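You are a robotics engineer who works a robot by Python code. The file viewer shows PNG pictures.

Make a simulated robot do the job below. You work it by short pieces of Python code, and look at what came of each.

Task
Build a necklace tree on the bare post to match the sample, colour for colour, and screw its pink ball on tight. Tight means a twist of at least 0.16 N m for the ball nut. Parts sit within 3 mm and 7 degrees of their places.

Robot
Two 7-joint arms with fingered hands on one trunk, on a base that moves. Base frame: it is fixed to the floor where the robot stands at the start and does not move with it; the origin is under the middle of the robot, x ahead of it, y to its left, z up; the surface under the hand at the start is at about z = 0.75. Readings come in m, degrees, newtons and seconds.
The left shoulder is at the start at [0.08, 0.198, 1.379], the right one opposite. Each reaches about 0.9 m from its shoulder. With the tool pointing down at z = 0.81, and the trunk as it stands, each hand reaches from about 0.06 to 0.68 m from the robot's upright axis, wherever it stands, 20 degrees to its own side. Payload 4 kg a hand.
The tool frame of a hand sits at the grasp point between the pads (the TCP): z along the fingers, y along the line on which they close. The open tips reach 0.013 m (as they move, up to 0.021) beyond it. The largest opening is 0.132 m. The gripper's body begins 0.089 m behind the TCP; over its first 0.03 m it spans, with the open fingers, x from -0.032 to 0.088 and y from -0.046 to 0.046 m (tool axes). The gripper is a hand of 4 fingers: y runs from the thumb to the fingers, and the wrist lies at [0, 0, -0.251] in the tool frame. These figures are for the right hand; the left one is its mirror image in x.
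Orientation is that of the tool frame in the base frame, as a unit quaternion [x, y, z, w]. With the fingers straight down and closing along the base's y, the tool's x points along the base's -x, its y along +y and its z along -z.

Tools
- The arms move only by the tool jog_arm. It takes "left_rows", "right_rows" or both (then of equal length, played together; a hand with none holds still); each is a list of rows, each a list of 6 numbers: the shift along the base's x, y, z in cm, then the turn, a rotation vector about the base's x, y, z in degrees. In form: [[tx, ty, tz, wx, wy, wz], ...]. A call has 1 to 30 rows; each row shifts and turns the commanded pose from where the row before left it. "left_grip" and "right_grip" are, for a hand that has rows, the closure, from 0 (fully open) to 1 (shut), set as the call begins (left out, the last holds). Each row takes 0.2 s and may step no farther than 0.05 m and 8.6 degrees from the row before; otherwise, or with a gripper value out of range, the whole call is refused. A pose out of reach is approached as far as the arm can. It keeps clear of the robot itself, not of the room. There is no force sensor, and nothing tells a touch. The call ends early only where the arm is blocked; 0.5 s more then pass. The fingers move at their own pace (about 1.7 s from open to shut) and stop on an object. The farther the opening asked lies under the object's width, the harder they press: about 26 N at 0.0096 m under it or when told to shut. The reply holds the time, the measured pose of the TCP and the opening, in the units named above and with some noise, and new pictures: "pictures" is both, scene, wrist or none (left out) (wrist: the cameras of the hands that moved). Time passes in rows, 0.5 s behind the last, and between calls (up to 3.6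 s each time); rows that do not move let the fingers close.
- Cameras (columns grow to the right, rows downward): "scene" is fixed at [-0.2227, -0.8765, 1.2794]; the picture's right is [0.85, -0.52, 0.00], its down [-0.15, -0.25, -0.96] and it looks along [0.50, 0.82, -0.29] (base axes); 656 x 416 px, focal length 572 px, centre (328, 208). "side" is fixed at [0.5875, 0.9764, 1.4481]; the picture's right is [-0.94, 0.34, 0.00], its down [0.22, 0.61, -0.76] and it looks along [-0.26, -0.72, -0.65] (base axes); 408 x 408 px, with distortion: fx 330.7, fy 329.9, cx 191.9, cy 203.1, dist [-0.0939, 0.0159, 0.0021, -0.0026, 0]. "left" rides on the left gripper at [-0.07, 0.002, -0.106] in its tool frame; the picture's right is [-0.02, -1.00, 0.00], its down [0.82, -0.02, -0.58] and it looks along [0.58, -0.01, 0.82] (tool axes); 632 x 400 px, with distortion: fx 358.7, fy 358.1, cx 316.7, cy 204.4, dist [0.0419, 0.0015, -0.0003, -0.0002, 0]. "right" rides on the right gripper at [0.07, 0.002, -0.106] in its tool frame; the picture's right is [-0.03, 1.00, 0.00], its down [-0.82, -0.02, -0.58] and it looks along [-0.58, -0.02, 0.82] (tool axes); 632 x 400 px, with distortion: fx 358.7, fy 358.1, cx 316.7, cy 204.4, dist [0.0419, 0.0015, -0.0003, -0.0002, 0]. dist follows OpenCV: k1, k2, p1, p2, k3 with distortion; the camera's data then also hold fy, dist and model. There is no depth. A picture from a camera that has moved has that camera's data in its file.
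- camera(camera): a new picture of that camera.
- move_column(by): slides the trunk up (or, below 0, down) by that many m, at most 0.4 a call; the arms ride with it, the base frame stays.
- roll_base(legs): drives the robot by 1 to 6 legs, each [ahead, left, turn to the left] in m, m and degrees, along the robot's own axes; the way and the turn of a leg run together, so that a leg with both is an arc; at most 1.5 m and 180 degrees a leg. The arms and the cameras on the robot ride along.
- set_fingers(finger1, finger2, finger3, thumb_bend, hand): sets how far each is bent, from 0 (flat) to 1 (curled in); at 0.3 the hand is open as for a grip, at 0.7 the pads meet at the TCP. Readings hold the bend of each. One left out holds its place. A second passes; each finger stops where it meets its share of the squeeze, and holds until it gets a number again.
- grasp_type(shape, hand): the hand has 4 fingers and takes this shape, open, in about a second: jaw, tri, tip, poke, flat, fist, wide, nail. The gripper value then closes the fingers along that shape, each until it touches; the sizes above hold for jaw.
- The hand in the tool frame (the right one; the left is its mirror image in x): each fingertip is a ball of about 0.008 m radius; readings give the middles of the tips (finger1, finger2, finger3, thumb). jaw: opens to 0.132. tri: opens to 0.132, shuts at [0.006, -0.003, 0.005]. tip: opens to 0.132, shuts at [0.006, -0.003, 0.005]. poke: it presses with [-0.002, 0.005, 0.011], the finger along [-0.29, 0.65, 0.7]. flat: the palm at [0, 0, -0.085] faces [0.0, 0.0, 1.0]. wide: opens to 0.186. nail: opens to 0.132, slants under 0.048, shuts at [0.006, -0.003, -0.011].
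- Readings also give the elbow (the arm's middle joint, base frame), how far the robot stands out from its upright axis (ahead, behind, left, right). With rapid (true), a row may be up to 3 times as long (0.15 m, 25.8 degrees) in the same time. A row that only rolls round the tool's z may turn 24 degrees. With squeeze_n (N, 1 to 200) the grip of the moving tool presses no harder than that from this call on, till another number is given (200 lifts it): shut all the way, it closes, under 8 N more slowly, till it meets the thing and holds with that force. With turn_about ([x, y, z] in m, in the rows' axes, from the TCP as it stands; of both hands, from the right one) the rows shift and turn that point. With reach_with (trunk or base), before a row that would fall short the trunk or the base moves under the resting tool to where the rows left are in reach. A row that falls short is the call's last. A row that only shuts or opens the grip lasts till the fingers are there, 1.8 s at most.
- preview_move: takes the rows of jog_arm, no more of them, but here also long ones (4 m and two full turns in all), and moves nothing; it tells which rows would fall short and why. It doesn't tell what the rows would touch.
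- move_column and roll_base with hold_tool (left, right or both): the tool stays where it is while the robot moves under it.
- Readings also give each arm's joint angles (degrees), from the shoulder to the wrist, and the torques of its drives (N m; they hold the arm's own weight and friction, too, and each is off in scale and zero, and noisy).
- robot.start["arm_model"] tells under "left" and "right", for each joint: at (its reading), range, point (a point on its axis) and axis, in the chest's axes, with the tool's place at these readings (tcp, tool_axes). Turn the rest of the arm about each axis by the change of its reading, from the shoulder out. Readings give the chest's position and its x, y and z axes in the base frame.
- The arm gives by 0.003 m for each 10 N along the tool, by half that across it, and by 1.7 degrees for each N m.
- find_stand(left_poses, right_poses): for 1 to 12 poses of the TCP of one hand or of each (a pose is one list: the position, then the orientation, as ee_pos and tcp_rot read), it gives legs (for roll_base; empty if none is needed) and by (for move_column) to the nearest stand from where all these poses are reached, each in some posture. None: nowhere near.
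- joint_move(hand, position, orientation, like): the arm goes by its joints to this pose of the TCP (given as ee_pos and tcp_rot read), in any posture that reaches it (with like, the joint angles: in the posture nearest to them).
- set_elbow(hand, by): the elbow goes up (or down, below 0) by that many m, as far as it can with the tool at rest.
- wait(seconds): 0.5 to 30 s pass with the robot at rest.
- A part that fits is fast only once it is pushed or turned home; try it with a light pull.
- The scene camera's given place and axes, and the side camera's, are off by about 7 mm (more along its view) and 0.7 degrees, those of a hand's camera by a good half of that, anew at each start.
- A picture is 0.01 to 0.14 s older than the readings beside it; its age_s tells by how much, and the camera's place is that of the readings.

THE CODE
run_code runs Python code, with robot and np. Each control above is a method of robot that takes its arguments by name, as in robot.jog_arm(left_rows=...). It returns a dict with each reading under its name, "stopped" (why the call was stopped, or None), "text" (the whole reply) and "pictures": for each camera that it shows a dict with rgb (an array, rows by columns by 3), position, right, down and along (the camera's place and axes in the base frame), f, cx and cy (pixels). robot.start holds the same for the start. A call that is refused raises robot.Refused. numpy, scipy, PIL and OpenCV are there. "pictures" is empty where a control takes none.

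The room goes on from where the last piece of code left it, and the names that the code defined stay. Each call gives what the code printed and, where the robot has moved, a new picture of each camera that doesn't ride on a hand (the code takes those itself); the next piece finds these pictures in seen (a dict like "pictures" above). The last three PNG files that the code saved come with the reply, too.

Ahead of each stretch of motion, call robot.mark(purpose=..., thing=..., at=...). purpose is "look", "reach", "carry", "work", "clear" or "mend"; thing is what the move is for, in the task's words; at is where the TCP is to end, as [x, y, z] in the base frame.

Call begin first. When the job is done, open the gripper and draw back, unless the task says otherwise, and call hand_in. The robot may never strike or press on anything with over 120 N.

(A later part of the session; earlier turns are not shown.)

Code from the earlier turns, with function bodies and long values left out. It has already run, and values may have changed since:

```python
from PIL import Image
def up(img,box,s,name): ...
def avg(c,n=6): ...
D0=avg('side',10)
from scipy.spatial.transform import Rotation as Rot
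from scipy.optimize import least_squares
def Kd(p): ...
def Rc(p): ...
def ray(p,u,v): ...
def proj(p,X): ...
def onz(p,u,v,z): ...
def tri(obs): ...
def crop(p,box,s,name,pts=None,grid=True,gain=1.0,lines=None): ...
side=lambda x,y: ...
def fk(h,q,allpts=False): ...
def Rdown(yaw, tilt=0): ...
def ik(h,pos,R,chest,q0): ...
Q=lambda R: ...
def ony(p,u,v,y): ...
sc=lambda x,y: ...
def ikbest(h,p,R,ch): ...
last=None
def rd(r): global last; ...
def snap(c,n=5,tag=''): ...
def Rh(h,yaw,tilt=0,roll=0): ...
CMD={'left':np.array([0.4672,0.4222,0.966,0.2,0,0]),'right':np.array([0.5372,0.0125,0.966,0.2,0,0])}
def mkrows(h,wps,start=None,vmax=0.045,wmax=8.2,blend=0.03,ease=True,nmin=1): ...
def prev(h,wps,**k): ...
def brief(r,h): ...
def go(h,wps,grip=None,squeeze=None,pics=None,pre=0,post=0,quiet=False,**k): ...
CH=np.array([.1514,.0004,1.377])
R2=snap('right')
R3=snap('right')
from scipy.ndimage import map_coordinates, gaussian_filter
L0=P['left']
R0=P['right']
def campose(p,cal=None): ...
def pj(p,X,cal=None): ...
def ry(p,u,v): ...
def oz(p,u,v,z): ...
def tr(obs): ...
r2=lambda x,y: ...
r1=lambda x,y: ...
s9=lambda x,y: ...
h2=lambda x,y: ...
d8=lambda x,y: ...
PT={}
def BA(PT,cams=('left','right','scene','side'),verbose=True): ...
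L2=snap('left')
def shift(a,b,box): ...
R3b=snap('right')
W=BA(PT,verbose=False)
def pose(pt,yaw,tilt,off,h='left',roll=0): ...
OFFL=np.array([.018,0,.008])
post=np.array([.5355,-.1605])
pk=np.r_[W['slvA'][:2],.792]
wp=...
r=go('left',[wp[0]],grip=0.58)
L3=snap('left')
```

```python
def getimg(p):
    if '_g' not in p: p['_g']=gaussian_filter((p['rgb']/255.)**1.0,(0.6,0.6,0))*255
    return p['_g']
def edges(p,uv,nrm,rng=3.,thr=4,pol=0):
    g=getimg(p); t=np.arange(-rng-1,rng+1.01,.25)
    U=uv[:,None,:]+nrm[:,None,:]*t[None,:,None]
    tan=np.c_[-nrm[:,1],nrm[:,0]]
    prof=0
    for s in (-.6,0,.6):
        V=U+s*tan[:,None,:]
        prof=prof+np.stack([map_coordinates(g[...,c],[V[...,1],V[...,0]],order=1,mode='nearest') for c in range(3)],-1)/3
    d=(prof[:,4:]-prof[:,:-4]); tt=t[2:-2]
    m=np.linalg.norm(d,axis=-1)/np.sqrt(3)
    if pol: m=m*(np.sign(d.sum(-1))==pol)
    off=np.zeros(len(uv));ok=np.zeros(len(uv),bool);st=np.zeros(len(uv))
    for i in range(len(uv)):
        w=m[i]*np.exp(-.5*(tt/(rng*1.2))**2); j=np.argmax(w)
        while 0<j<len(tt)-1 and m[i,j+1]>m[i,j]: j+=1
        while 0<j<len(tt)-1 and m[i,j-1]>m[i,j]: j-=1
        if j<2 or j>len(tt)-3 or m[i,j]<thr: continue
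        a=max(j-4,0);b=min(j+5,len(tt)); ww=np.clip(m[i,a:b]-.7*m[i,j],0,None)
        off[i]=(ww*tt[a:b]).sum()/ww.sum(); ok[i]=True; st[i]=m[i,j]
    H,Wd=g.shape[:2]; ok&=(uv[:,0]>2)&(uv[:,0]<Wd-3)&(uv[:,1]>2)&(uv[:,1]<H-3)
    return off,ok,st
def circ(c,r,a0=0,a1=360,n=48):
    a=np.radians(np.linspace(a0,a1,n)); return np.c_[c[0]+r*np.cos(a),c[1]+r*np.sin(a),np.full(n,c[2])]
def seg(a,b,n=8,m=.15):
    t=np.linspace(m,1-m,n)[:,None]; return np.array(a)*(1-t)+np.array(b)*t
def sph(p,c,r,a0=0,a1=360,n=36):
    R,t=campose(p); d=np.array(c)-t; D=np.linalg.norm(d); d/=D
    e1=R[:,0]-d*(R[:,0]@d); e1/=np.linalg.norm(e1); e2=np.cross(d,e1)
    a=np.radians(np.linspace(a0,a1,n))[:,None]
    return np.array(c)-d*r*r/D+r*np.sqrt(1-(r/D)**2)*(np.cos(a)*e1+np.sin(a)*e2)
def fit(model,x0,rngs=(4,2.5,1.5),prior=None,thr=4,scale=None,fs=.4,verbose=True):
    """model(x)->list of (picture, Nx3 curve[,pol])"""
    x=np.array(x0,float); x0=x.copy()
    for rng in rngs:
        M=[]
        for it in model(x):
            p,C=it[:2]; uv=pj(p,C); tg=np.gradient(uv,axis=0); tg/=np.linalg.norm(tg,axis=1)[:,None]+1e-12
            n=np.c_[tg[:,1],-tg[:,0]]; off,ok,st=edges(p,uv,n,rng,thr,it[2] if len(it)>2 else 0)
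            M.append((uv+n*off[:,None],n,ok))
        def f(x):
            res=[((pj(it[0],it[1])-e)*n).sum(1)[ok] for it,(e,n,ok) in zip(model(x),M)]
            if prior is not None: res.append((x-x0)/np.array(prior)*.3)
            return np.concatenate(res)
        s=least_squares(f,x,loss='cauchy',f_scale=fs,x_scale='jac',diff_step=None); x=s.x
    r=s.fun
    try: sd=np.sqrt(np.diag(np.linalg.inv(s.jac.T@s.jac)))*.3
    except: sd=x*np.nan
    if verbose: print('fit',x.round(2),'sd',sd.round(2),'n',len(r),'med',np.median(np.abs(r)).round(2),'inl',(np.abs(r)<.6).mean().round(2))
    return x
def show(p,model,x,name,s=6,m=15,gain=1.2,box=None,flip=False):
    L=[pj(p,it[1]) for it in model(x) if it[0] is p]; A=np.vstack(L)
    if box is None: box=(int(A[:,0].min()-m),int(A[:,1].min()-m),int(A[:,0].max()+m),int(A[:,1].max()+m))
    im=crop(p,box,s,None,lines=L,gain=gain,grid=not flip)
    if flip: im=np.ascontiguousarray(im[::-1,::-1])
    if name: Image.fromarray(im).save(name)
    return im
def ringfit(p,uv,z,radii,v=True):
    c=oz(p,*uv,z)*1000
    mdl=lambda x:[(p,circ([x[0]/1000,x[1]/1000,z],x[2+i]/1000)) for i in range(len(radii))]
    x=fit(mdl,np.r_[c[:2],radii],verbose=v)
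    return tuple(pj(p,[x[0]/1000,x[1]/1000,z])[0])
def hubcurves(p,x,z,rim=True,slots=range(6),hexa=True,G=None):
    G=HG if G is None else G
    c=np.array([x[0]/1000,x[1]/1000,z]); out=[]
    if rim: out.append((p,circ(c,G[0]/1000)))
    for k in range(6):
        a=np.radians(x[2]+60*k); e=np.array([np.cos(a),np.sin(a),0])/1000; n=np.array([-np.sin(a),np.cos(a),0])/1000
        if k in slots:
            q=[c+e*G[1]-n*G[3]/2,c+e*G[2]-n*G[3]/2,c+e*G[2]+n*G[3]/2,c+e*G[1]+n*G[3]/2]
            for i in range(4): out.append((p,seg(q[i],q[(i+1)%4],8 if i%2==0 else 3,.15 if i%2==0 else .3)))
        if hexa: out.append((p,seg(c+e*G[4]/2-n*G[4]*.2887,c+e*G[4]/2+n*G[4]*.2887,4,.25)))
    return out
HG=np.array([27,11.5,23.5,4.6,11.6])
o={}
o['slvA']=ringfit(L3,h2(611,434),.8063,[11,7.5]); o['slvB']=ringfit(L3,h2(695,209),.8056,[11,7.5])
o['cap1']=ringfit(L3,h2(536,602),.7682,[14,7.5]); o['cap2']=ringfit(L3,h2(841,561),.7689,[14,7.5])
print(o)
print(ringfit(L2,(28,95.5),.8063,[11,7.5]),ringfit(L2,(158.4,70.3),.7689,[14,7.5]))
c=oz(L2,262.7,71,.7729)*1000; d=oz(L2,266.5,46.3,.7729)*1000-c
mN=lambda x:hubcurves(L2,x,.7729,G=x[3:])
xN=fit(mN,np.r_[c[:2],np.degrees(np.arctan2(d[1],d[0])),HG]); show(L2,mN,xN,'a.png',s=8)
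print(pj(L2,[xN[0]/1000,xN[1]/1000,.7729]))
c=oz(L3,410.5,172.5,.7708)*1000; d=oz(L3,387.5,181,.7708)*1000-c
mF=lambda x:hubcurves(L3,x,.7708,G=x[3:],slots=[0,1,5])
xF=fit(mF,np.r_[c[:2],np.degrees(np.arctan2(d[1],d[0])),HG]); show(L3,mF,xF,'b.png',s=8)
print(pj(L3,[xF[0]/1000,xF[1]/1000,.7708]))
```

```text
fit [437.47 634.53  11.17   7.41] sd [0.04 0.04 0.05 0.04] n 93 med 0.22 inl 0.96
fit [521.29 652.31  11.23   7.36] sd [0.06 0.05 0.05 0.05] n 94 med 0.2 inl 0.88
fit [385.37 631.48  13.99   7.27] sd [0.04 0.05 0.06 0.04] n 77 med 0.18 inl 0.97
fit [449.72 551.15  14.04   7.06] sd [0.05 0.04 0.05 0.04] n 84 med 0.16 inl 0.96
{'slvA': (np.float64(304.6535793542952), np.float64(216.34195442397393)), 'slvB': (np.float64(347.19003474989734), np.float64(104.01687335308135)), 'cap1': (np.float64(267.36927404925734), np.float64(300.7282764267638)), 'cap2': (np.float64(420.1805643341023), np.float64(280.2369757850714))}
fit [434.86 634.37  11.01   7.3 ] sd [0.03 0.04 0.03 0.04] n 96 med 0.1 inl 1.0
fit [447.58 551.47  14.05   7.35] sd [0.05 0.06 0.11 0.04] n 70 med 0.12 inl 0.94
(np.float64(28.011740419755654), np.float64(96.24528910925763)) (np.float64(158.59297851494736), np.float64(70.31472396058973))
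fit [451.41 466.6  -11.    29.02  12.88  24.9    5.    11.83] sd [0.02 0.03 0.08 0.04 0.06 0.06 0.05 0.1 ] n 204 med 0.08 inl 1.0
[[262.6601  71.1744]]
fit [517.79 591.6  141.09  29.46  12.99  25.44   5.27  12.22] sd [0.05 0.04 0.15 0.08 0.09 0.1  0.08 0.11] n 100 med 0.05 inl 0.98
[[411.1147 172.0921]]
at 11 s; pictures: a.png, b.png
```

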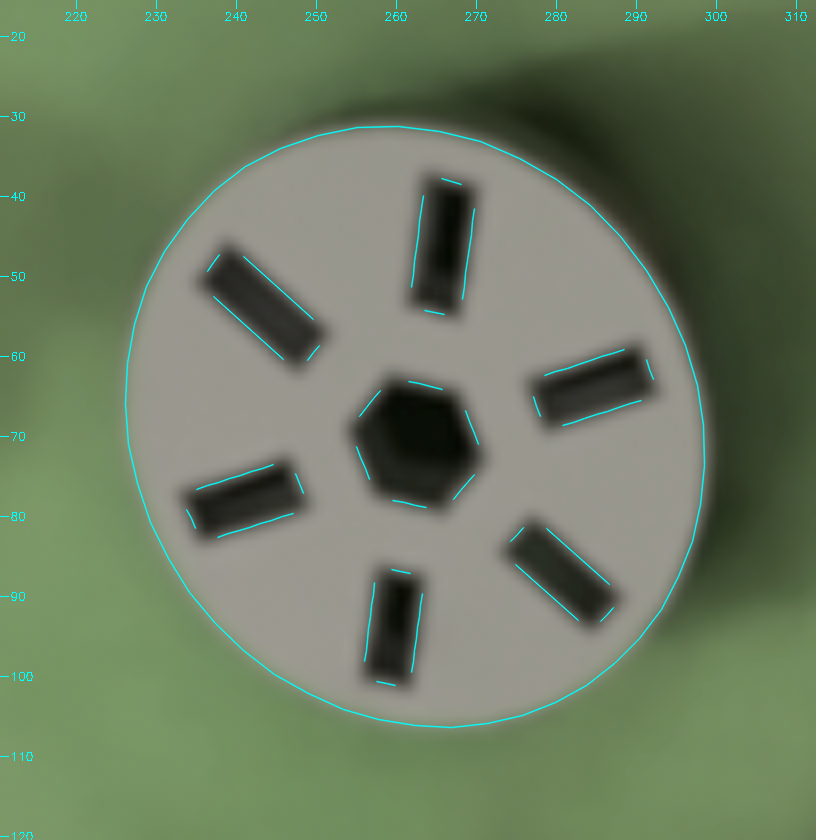

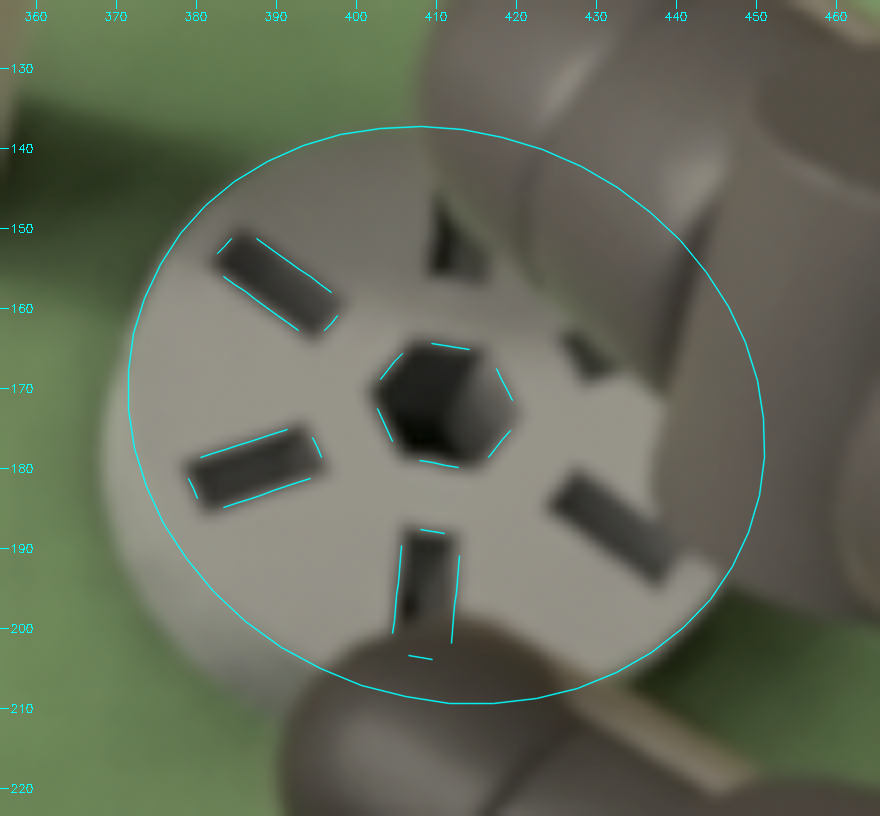

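```python
for k in o: PT[k]=PT[k]+[(L3,*o[k])]
PT['hubF'].append((L3,411.11,172.09))
rep=lambda k,p,uv:[(q,u,v) if q is not p else (p,*uv) for q,u,v in PT[k]]
PT['slvA']=rep('slvA',L2,(28.01,96.25));PT['cap2']=rep('cap2',L2,(158.59,70.31));PT['hubN']=rep('hubN',L2,(262.66,71.17))
PT['matFL']=[(L3,*h2(595,130)),(D0,157.5,392.5),(R3,*h2(481,526))]
W=BA(PT,verbose=False)
for k in ('foot','top','slvA','slvB','hubF','hubN','cap1','cap2','ball','matFL'): print(k,*tr(PT[k]))
PAIRS=[(L0,robot.start['left_ee_pos'],robot.start['left_tcp_rot']),(R0,robot.start['right_ee_pos'],robot.start['right_tcp_rot']),
 (L2,[0.4659,0.4215,0.9657],[-0.002,1,0,-.001]),(L2,[0.4659,0.4228,0.9664],[-0.002,1,0,-.001]),(L2,[0.4658,0.4223,0.9666],[-0.002,1,0,-.001]),
 (R2,[0.5442,-0.1499,1.016],[-0.187,0.974,0.025,0.128]),(R3,[0.5832,-0.344,0.9245],[0.757,-0.58,-0.241,-0.183]),(R3b,[0.5837,-0.3441,0.9245],[0.757,-0.58,-0.239,-0.182]),
 (L3,last['left_ee_pos'],last['left_tcp_rot']),(R3b,last['right_ee_pos'],last['right_tcp_rot'])]
def mounts():
    T=[];Rs=[]
    for p,t,q in PAIRS:
        campose(p); Rt=Rot.from_quat(q).as_matrix(); m=Rt.T@(p['position']-np.array(t)); Rm=Rt.T@p['_R']
        T.append((p['cam'],m)); Rs.append((p['cam'],Rm))
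    return T,Rs
T,Rs=mounts()
for (c,m),(c,Rm) in zip(T,Rs): print(c,m,Rm[:,0],Rm[:,2])
```

```text
left [ 0.27 -0.1  -0.13 -1.21  3.89 -0.86] +- [0.31 0.21 0.14 1.86 1.57 1.16]
right [ 0.08 -0.18 -0.32 -3.26  1.71  0.29] +- [0.11 0.1  0.12 1.05 1.76 1.14]
scene [-0.04 -0.55 -0.16 -4.84  0.51  1.09] +- [0.13 0.13 0.13 3.41 3.51 2.16]
side [ 0.04  0.06 -0.19 -1.4  -1.8   4.3 ] +- [0.21 0.2  0.21 3.53 3.65 2.72]
foot [ 0.5355 -0.162   0.7676] [[-0.1, -0.2], [-0.0, -0.0], [-0.1, -0.3], [-0.2, -0.0]]
top [ 0.5342 -0.1591  0.9563] [[-0.0, -0.2], [-0.0, 0.1], [0.2, -0.2]]
slvA [0.4364 0.6343 0.8084] [[0.2, -0.1], [0.3, -0.2], [-0.2, -0.2], [-0.1, -0.1], [0.0, 0.2]]
slvB [0.5198 0.652  0.808 ] [[0.2, -0.1], [0.1, -0.1], [-0.3, -0.0], [-0.1, 0.1]]
hubF [0.5161 0.5916 0.7736] [[-0.1, -0.3], [-0.2, 0.1], [-0.0, 0.1]]
hubN [0.4526 0.4667 0.775 ] [[-0.4, -0.4], [0.1, 0.3], [0.2, -0.1]]
cap1 [0.3847 0.6316 0.7698] [[0.1, 0.2], [0.1, -0.3], [-0.0, -0.1]]
cap2 [0.4489 0.5514 0.7707] [[-0.4, -0.3], [0.3, -0.0], [0.3, -0.1], [-0.0, -0.2]]
ball [0.439  0.3546 0.7811] [[-0.1, 0.5], [0.1, 0.1], [-0.0, 0.2]]
matFL [0.5678 0.7238 0.7552] [[0.1, -0.1], [-0.7, 0.3], [1.9, -0.1]]
left [-0.0688  0.0019 -0.1056] [-0.0232 -0.9997 -0.003 ] [ 0.5792 -0.0159  0.815 ]
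right [ 0.0691  0.0008 -0.1056] [-0.0253  0.9997  0.0026] [-0.5764 -0.0167  0.817 ]
left [-0.0697  0.0017 -0.1063] [-0.0241 -0.9997  0.0004] [ 0.5767 -0.0136  0.8168]
left [-0.0697  0.0004 -0.1056] [-0.0241 -0.9997  0.0004] [ 0.5767 -0.0136  0.8168]
left [-0.0698  0.0009 -0.1054] [-0.0241 -0.9997  0.0004] [ 0.5767 -0.0136  0.8168]
right [ 0.0705  0.002  -0.1073] [-0.0263  0.9997 -0.0019] [-0.5759 -0.0136  0.8174]
right [ 0.0703  0.0032 -0.1055] [-0.0258  0.9997 -0.0008] [-0.5764 -0.0142  0.817 ]
right [ 0.0706  0.0033 -0.1053] [-0.0269  0.9996 -0.001 ] [-0.5789 -0.0147  0.8153]
left [-0.0691  0.0009 -0.1064] [-0.0232 -0.9997  0.001 ] [ 0.5782 -0.0126  0.8158]
right [ 0.0709  0.003  -0.1061] [-0.0242  0.9997 -0.0019] [-0.5788 -0.0125  0.8153]
at 11 s; pictures: none, as the robot has not moved
```

```python
MT={};MR={}
for h,s in (('left',1),('right',-1)):
    al=np.array([.5775*s,-.0142,.8163]); al/=np.linalg.norm(al)
    ri=np.cross(al,[0,0,1.]); ri/=np.linalg.norm(ri)
    MR[h]=np.c_[ri,np.cross(al,ri),al]; MT[h]=np.array([-.0698*s,.0018,-.106])
print(MR)
def toolpose(p):
    campose(p); h=p['cam']; R=p['_R']@MR[h].T; return p['position']-R@MT[h],R
def t2w(p,x): t,R=toolpose(p); return t+np.array(x)@R.T
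def w2t(p,X): t,R=toolpose(p); return (np.array(X)-t)@R
def ytr(h,R):
    # R = Rz(yaw) diag Ry(s*tilt) Rx(roll)
    e=Rot.from_matrix(R@np.diag([-1.,1,-1])).as_euler('ZYX',degrees=True)
    s=-1 if h=='left' else 1
    return np.array([e[0],s*e[1],-e[2]])
def actual(p):
    t,R=toolpose(p); a=np.r_[t,ytr(p['cam'],R)]; a[3]+=360*np.round((CMD[p['cam']][3]-a[3])/360); return a
print(ytr('left',Rh('left',30,20,5)),ytr('right',Rh('right',30,20,5)))
print(actual(L3),CMD['left']); print(actual(R3b),CMD['right'])
tips3=np.array(last['left_fingertips'])
def tipmodel(p,tips,arcs):
    return lambda x:[(p,sph(p,t2w(p,t+x[:3]/1000),x[3]/1000,*a,n=20)) for t,a in zip(tips,arcs)]
m=tipmodel(L3,tips3,[(-80,70),(-80,60),(130,280),(120,280)])
x=fit(m,[0,0,0,8],rngs=(10,6,3,2),prior=[3,3,3,1]); show(L3,m,x,'a.png',s=4,m=30)
show(L3,m,np.array([0,0,0,8.]),'b.png',s=4,m=30);
```

```text
{'left': array([[-0.0246,  0.816 ,  0.5775],
       [-0.9997, -0.0201, -0.0142],
       [ 0.    , -0.5777,  0.8163]]), 'right': array([[-0.0246, -0.816 , -0.5775],
       [ 0.9997, -0.0201, -0.0142],
       [ 0.    , -0.5777,  0.8163]])}
[30. 20.  5.] [30. 20.  5.]
[ 0.4263  0.62    0.8964 30.1433 54.9036  0.0428] [ 0.4283  0.6213  0.8963 30.     55.      0.    ]
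[  0.5823  -0.3447   0.9236 104.8812 -35.0703  -0.2696] [  0.5855  -0.3444   0.925  105.     -35.       0.    ]
fit [-0.59 -0.46 -0.93  7.86] sd [0.11 0.04 0.23 0.05] n 66 med 0.31 inl 0.64
at 11 s; pictures: a.png, b.png
```

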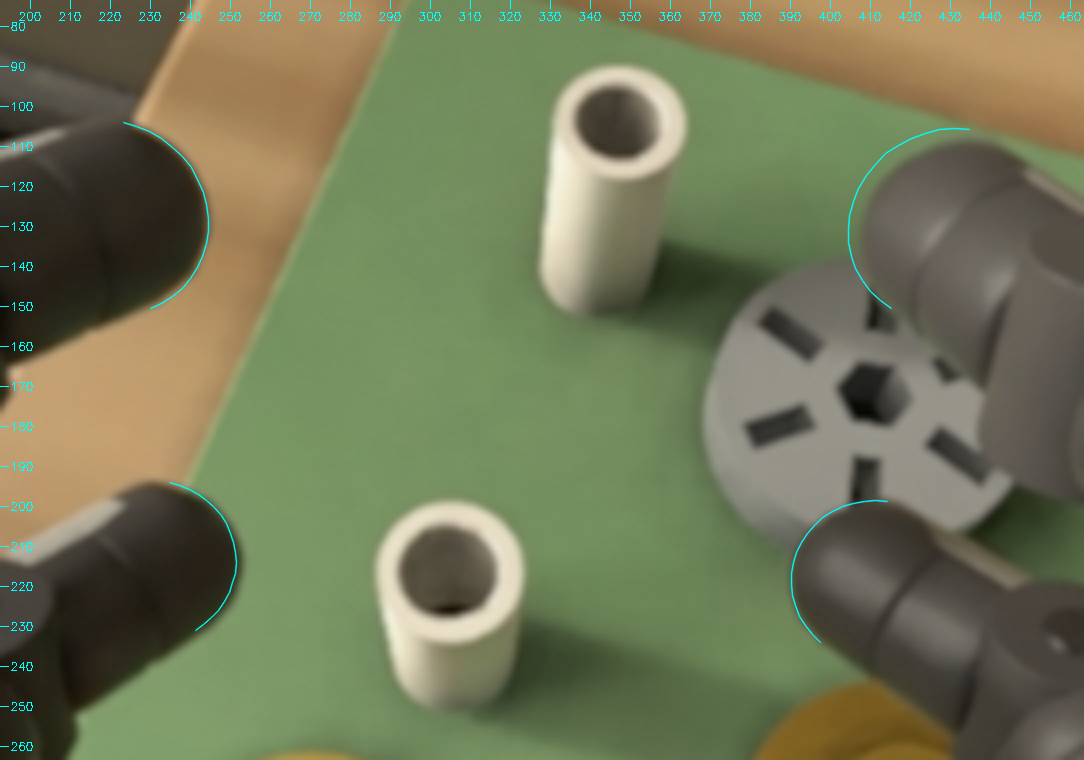

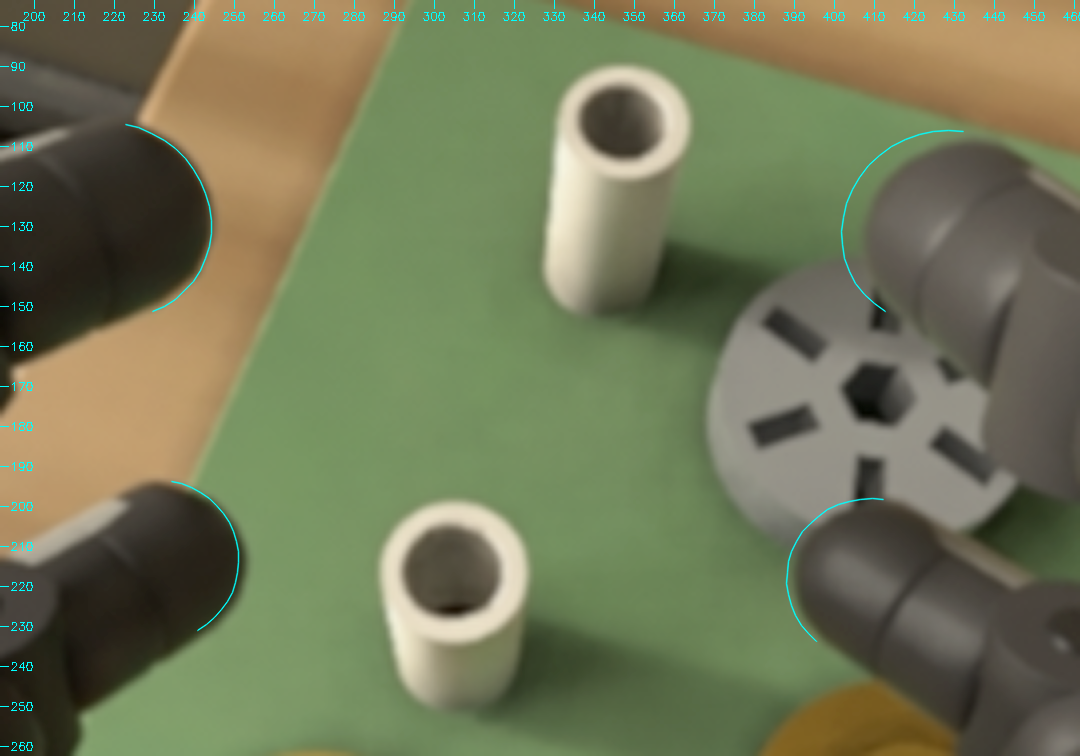

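```python
ERR={'left':actual(L3)-CMD['left'],'right':actual(R3b)-CMD['right']}
def aim(h,p): return np.r_[p,np.zeros(6-len(p))]-ERR[h]
def look(h='left',n=4,upd=True):
    p=snap(h,n)
    if upd: ERR[h]=actual(p)-CMD[h]
    return p
OFFL=np.array([.018,-.0004,.0046])
pk=np.r_[W['slvA'][:2],.793]
tgt=pose(pk,30,58,OFFL)
r=go('left',[aim('left',pose(pk+[0,0,.035],30,58,OFFL)),aim('left',tgt)],vmax=.03,post=1)
L4=look(); print(actual(L4)-tgt)
print(ringfit(L4,pj(L4,W['slvA'])[0],W['slvA'][2],[11,7.4]))
crop(L4,(0,0,632,400),2,'a.png',gain=1.2,pts=[pj(L4,W[k])[0] for k in ('slvA','slvB','hubF','cap1','cap2','hubN')])
```

```text
left t 12.1 pos [0.4408, 0.6372, 0.8099] cmd [ 0.4431  0.6387  0.8106 29.8567 58.0964 -0.0428] w 0.0549 q [84.8, -8.8, 21.5, 63.1, 76.8, -62.2, 23.1] stop None
[-0.001  -0.0021 -0.0021 -0.307  -0.3085 -0.341 ]
fit [435.1  633.97  10.88   7.39] sd [0.04 0.03 0.05 0.03] n 95 med 0.39 inl 0.73
(np.float64(316.95043352868163), np.float64(196.2819297819945))
at 12 s; pictures: scene, side, a.png
```

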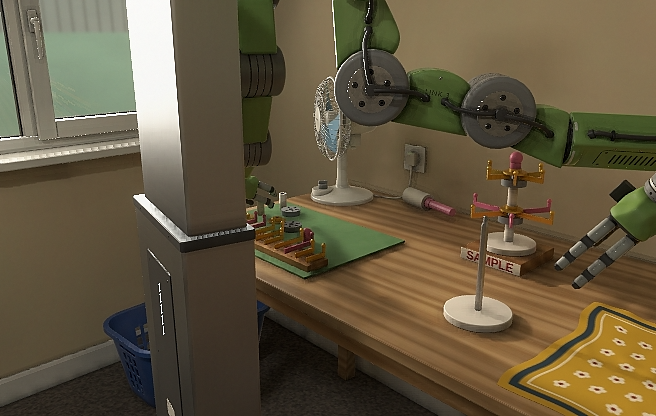

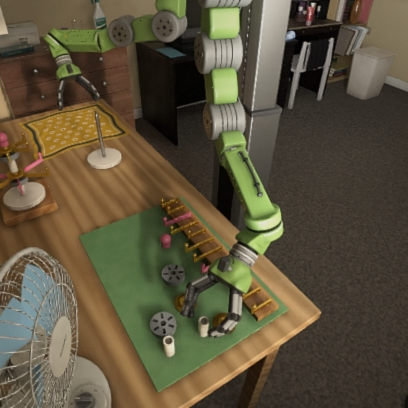

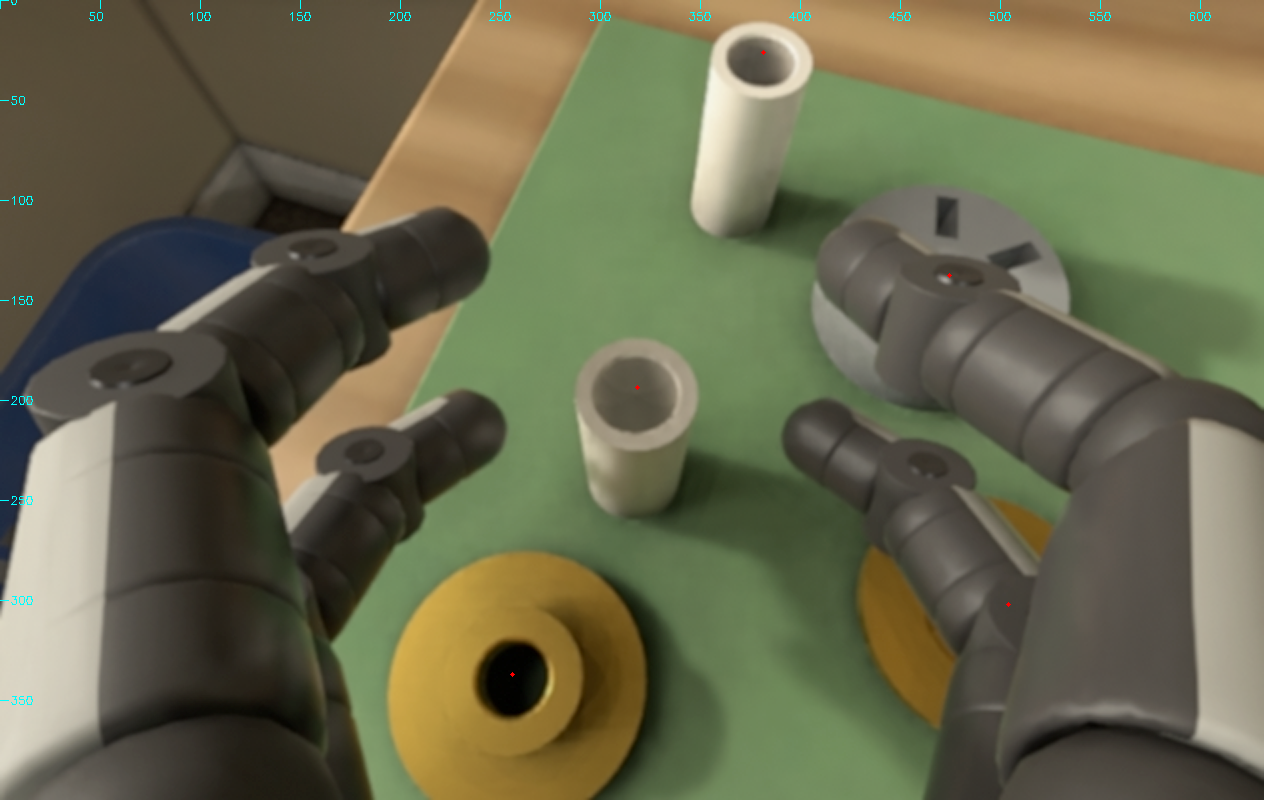

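```python
L4a=L4; L4=look(); print(actual(L4)-tgt, actual(L4)-actual(L4a), shift(L4a,L4,(270,150,370,270)))
o={'slvA':ringfit(L4,h2(637,394),.808,[11,7.4]),'slvB':ringfit(L4,h2(761,60),.808,[11,7.4]),'cap1':ringfit(L4,h2(512,679),.7698,[14,7.4])}
print(o)
for k in o: PT[k]=PT[k]+[(L4,*o[k])]
W=BA(PT,verbose=False)
for k in ('foot','top','slvA','slvB','hubF','hubN','cap1','cap2','ball','matFL'): print(k,*tr(PT[k]))
print(w2t(L4,W['slvA']-[0,0,.015]))
```

```text
[-0.001  -0.0021 -0.0021 -0.307  -0.3085 -0.341 ] [0. 0. 0. 0. 0. 0.] [-0.0002 -0.0045]
fit [435.26 634.07  10.93   7.43] sd [0.04 0.03 0.05 0.03] n 95 med 0.38 inl 0.73
fit [517.71 651.29  10.95   7.56] sd [0.04 0.03 0.03 0.04] n 92 med 0.17 inl 0.77
fit [384.12 631.28  13.99   7.27] sd [0.03 0.03 0.05 0.02] n 71 med 0.19 inl 0.97
{'slvA': (np.float64(316.93045567618793), np.float64(196.25235906448037)), 'slvB': (np.float64(380.289743006529), np.float64(29.36667899491505)), 'cap1': (np.float64(255.38385812150295), np.float64(338.4585836418048))}
left [-0.15 -0.21 -0.14 -1.5   1.22 -1.27] +- [0.16 0.12 0.14 1.71 0.88 1.06]
right [ 0.11 -0.23 -0.3  -2.92  1.61  0.35] +- [0.11 0.1  0.11 1.01 1.76 1.14]
scene [-0.06 -0.52 -0.13 -5.58  0.2   0.81] +- [0.13 0.12 0.13 3.35 3.5  2.16]
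side [ 0.07  0.1  -0.19 -2.04 -0.32  2.94] +- [0.21 0.21 0.2  3.62 3.41 2.57]
foot [ 0.5353 -0.162   0.7673] [[-0.0, -0.2], [0.0, -0.1], [-0.1, -0.2], [-0.2, -0.0]]
top [ 0.5341 -0.1589  0.956 ] [[-0.1, -0.2], [-0.0, 0.1], [0.2, -0.2]]
slvA [0.4369 0.6356 0.8076] [[0.1, -0.0], [0.3, -0.1], [-0.2, -0.2], [-0.1, -0.1], [-0.2, 0.6], [0.1, -0.2]]
slvB [0.5207 0.6533 0.8067] [[0.3, 0.0], [-0.1, 0.1], [-0.4, -0.2], [-0.1, 0.7], [0.0, -0.3]]
hubF [0.5167 0.5927 0.773 ] [[-0.0, -0.3], [-0.3, 0.1], [-0.0, 0.1]]
hubN [0.4529 0.4676 0.7744] [[-0.4, -0.4], [0.1, 0.2], [0.2, -0.1]]
cap1 [0.3848 0.6327 0.7691] [[0.0, 0.3], [0.3, -0.3], [0.0, 0.0], [-0.0, -0.1]]
cap2 [0.4493 0.5522 0.7705] [[-0.4, -0.4], [0.3, -0.2], [0.3, -0.1], [-0.1, -0.2]]
ball [0.4391 0.3555 0.7804] [[-0.0, 0.6], [0.1, 0.1], [-0.0, 0.2]]
matFL [0.5682 0.7251 0.7542] [[0.2, -0.2], [-0.6, 0.4], [1.9, -0.1]]
[0.015  0.0018 0.0064]
at 12 s; pictures: none, as the robot has not moved
```

```python
pk=np.r_[.4364,.6353,.792]
tgt=pose(pk,30,58,OFFL)
r=go('left',[aim('left',tgt)],post=0)
L5=look(); print(actual(L5)-tgt, w2t(L5,pk))
r=rd(robot.set_fingers(finger2=.70,finger3=.70,hand='left')); print(r['left_fingertips'],r['left_bend'],r['left_gripper_width'])
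L6=look(); print(actual(L6)-tgt)
crop(L6,(160,60,480,330),4,'a.png',gain=1.2,pts=[pj(L6,W[k])[0] for k in ('slvA','cap1')])
```

```text
left t 12.8 pos [0.4429, 0.6407, 0.8107] cmd [ 0.4441  0.6419  0.8116 30.1637 58.4049  0.2982] w 0.0549 q [84.9, -7.9, 21.1, 62.4, 77.7, -62.1, 22.4] stop None
[0.0009 0.0008 0.0007 0.0785 0.1492 0.1673] [ 0.0192 -0.0006  0.0039]
[[-0.0176, 0.0345, 0.0047], [0.0184, 0.0164, 0.0083], [0.018, -0.0154, 0.0075], [-0.0186, -0.035, 0.0051]] [0.53, 0.64, 0.64, 0.53] 0.0562
[0.0007 0.0008 0.0011 0.0635 0.1755 0.1399]
at 14 s; pictures: scene, side, a.png
```

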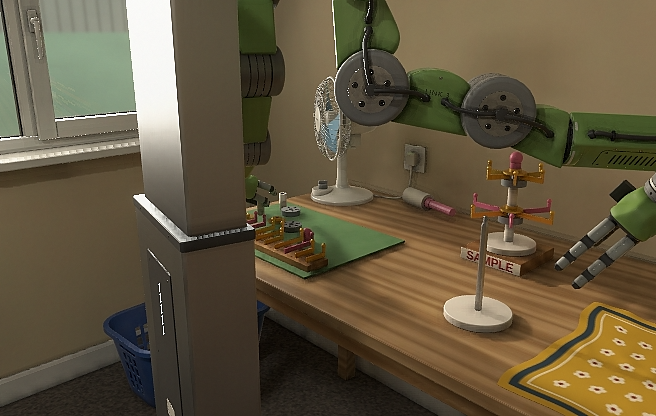

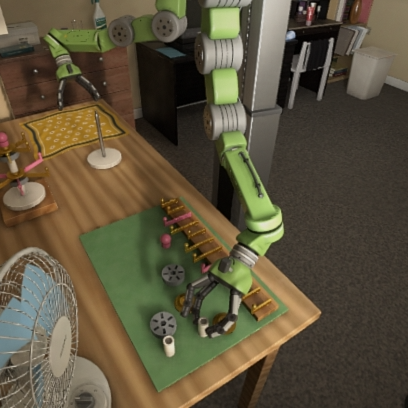

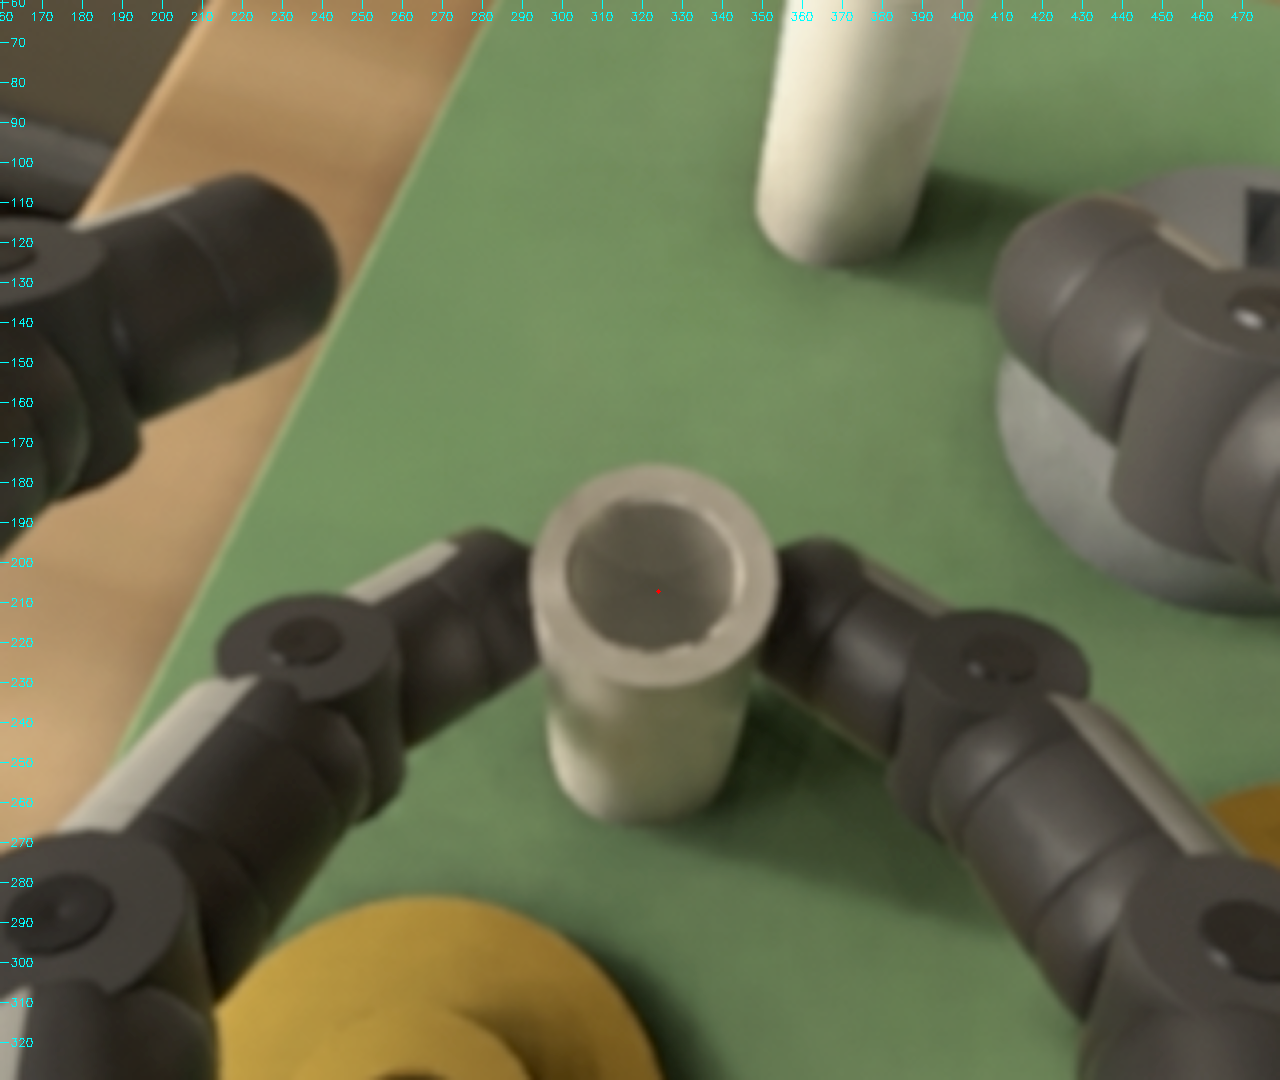

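```python
post=np.array([.5345,-.160])
OFFS=w2t(L6,pk); print(OFFS)
hv=pose([*post,1.012],-75,58,OFFS)
robot.mark(purpose="carry",thing="white sleeve onto the bare post",at=[float(x) for x in pose([*post,.805],-75,58,OFFS)[:3]])
ERR['left']=ERR['left']*0+np.array([-.0015,-.001,0,0,0,0])
r=go('left',[pose(pk+[0,0,.08],29,58,OFFS)],vmax=.03)
L7=look(upd=False); print(r['left_fingertips'])
crop(L7,(160,60,480,330),4,'a.png',gain=1.2)
print(shift(L6,L7,(296,178,352,228)))
```

```text
[ 0.0195 -0.0007  0.0042]
left t 15.2 pos [0.4399, 0.6377, 0.89] cmd [ 0.4419  0.6392  0.8908 29.     58.      0.    ] w 0.0562 q [85.3, -16.5, 32.1, 73.9, 73.4, -72.3, 39.1] stop None
[[-0.0176, 0.0345, 0.0047], [0.0184, 0.0164, 0.0083], [0.018, -0.0154, 0.0075], [-0.0186, -0.035, 0.0051]]
[0.4738 0.798 ]
at 15 s; pictures: scene, side, a.png
```

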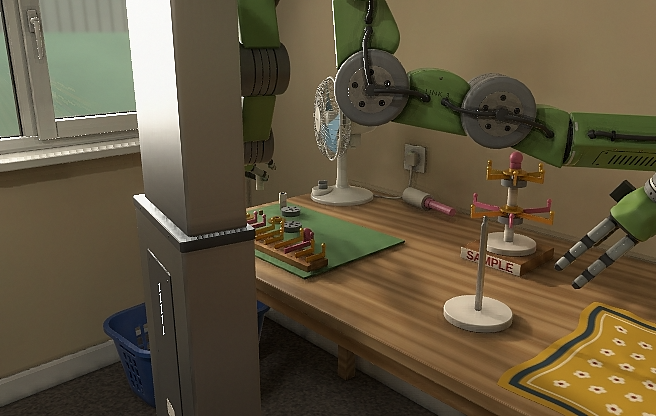

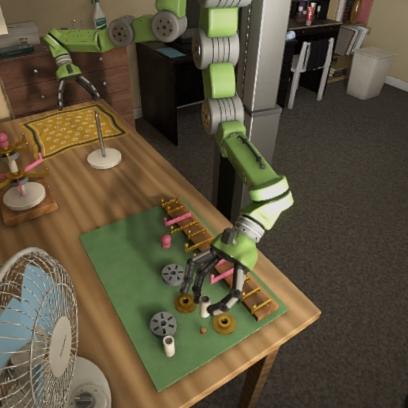

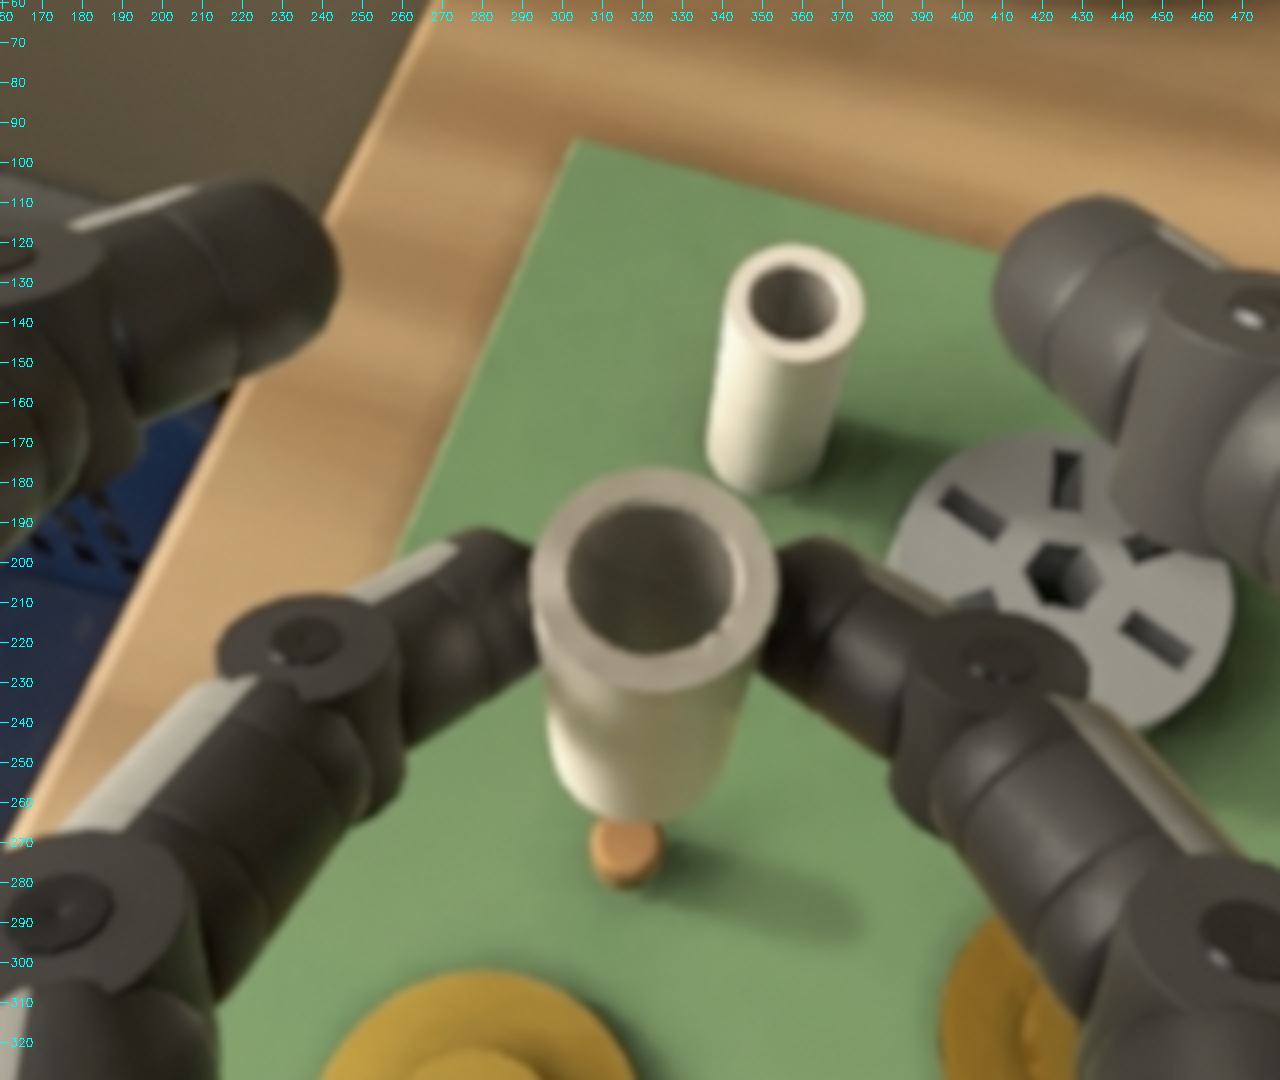

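```python
r=go('left',[pose([.64,.30,.97],-20,58,OFFS),pose([.61,.02,1.015],-55,58,OFFS),aim('left',hv)],blend=.08,post=1)
L8=look(); R4=look('right'); print(actual(L8)-hv)
crop(L8,(0,0,632,400),2,'a.png',gain=1.2,pts=[pj(L8,W[k])[0] for k in ('top','foot')])
def rview(p,box,s,name,gain=1.4,**k):
    im=crop(p,box,s,None,grid=False,gain=gain,**k); im=np.ascontiguousarray(im[::-1,::-1])
    if name: Image.fromarray(im).save(name)
    return im
rview(R4,(220,240,420,400),6,'b.png');
```

```text
STOPPED time_s: 18.6
left_ee_pos: [0.6287, 0.1351, 1.0159]
left_tcp_rot: [0.296, 0.825, -0.161, 0.454]
left_gripper_width: 0.0566
left_shape: fingers
left_bend: [0.53, 0.64, 0.64, 0.53]
left_fingertips: [[-0.0176, 0.0345, 0.0047], [0.0184, 0.0164, 0.0083], [0.018, -0.0154, 0.0075], [-0.0186, -0.035, 0.0051]]
left_joint angles: [17.2, -42.0, 49.4, 101.3, 73.1, -88.6, 60.5]
left_joint torques: [0.25, 2.7, 7.08, 5.81, 0.79, 0.74, -0.03]
left_elbow: [0.1763, 0.1821, 1.0865]
right_ee_pos: [0.5835, -0.3438, 0.9239]
right_tcp_rot: [0.756, -0.58, -0.241, -0.183]
right_gripper_width: 0.1318
right_shape: jaw
right_bend: [0.3, 0.3, 0.3, 0.3]
right_fingertips: [[0.0182, 0.0747, 0.0051], [-0.0179, 0.0735, 0.0046], [-0.0181, -0.0748, 0.0052], [0.018, -0.0739, 0.0049]]
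right_joint angles: [36.4, 4.2, 63.9, 19.9, 138.6, 153.4, -111.0]
right_joint torques: [-0.46, 12.88, 12.04, 5.86, 0.34, 0.44, -0.07]
right_elbow: [0.3746, -0.3031, 1.1754]
left joints allow a turn about the tool's z of: [240.0, 0.0]
trunk travel left (down, up): [-0.783, 0.057]
robot x, y, heading: [0.1487, -0.0, 0.3]
stands out: [0.527, 0.275, 0.322, 0.546]
chest position: [0.1502, -0.0002, 1.3731]
chest axes: [[1.0, 0.0037, -0.0015], [-0.0037, 1.0, 0.0004], [0.0015, -0.0004, 1.0]]
stopped in row 15 (left hand): the arm was blocked (arm near the robot's body); the commanded pose is now the measured one
left t 18.6 pos [0.6287, 0.1351, 1.0159] cmd [  0.5385  -0.1653   1.0308 -75.      58.       0.    ] w 0.0566 q [17.2, -42.0, 49.4, 101.3, 73.1, -88.6, 60.5] stop stopped in row 15 (left hand): the arm was blocked (arm near the robot's body); the commanded pose is now the measured one
[ 0.0896  0.3025 -0.0159 35.317  -0.4149 -0.3135]
at 19 s; pictures: scene, side, a.png, b.png
```

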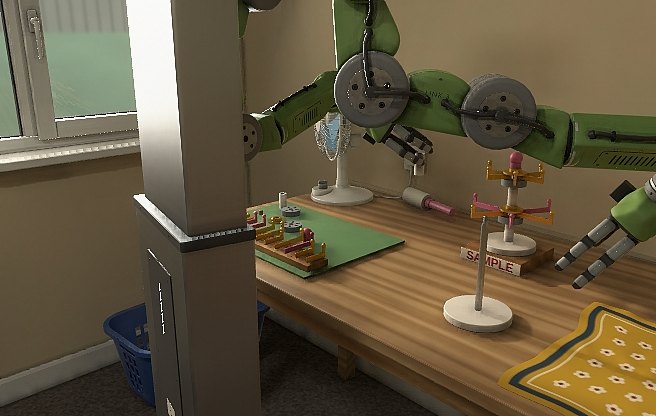

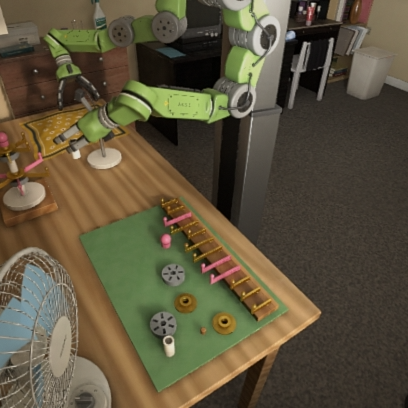

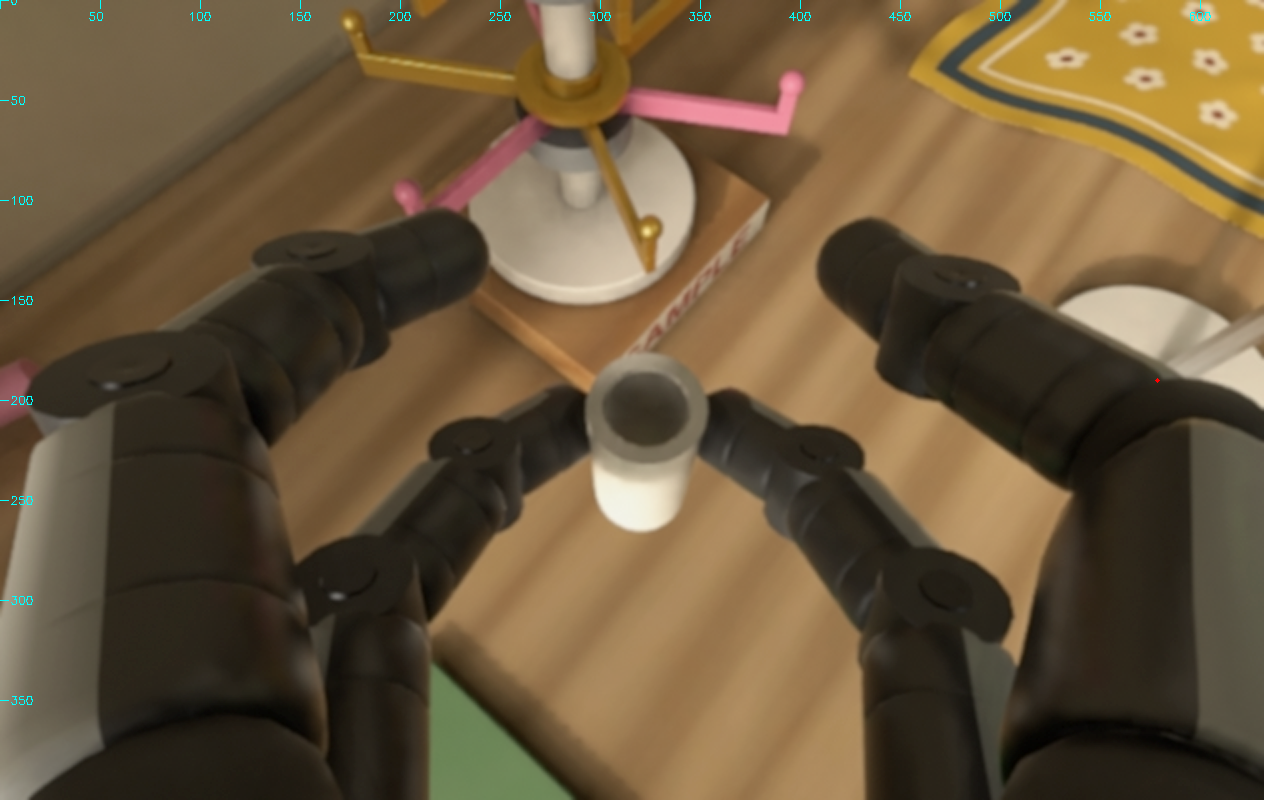

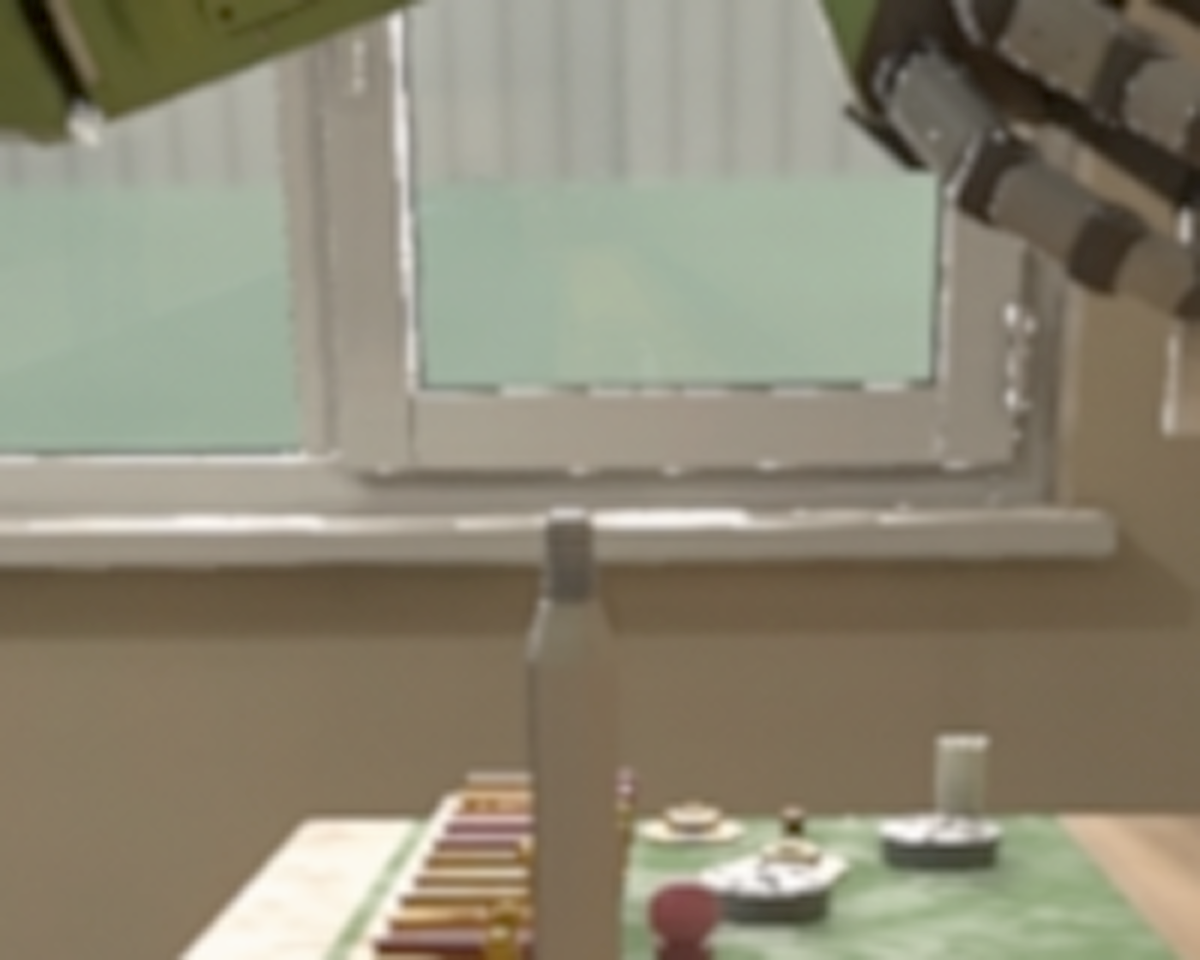

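```python
CMD['left']=actual(L8); ERR['left']=np.zeros(6); print(CMD['left'])
prev('left',[pose([.63,.02,1.015],-50,58,OFFS),hv,pose([*post,.805],-75,58,OFFS)],blend=.06)
prev('left',[pose([.64,.04,1.01],-47,58,OFFS),pose([.59,-.10,1.012],-64,58,OFFS),hv],blend=.06)
print(robot.preview_move(left_rows=[[0,0,0,0,0,0]]).keys())
```

```text
[  0.6266   0.1362   1.0149 -39.683   57.5851  -0.3135]
13 rows; every row is in reach
left fingertips at the last pose, as now bent (base frame): [[0.574, -0.169, 0.838], [0.552, -0.158, 0.805], [0.521, -0.166, 0.805], [0.506, -0.188, 0.837]]
9 rows; every row is in reach
left fingertips at the last pose, as now bent (base frame): [[0.574, -0.169, 1.045], [0.552, -0.158, 1.012], [0.521, -0.167, 1.012], [0.506, -0.188, 1.044]]
dict_keys(['stopped', 'text', 'every row is in reach', 'left fingertips at the last pose, as now bent (base frame)', 'pictures'])
at 19 s; pictures: scene, side
```

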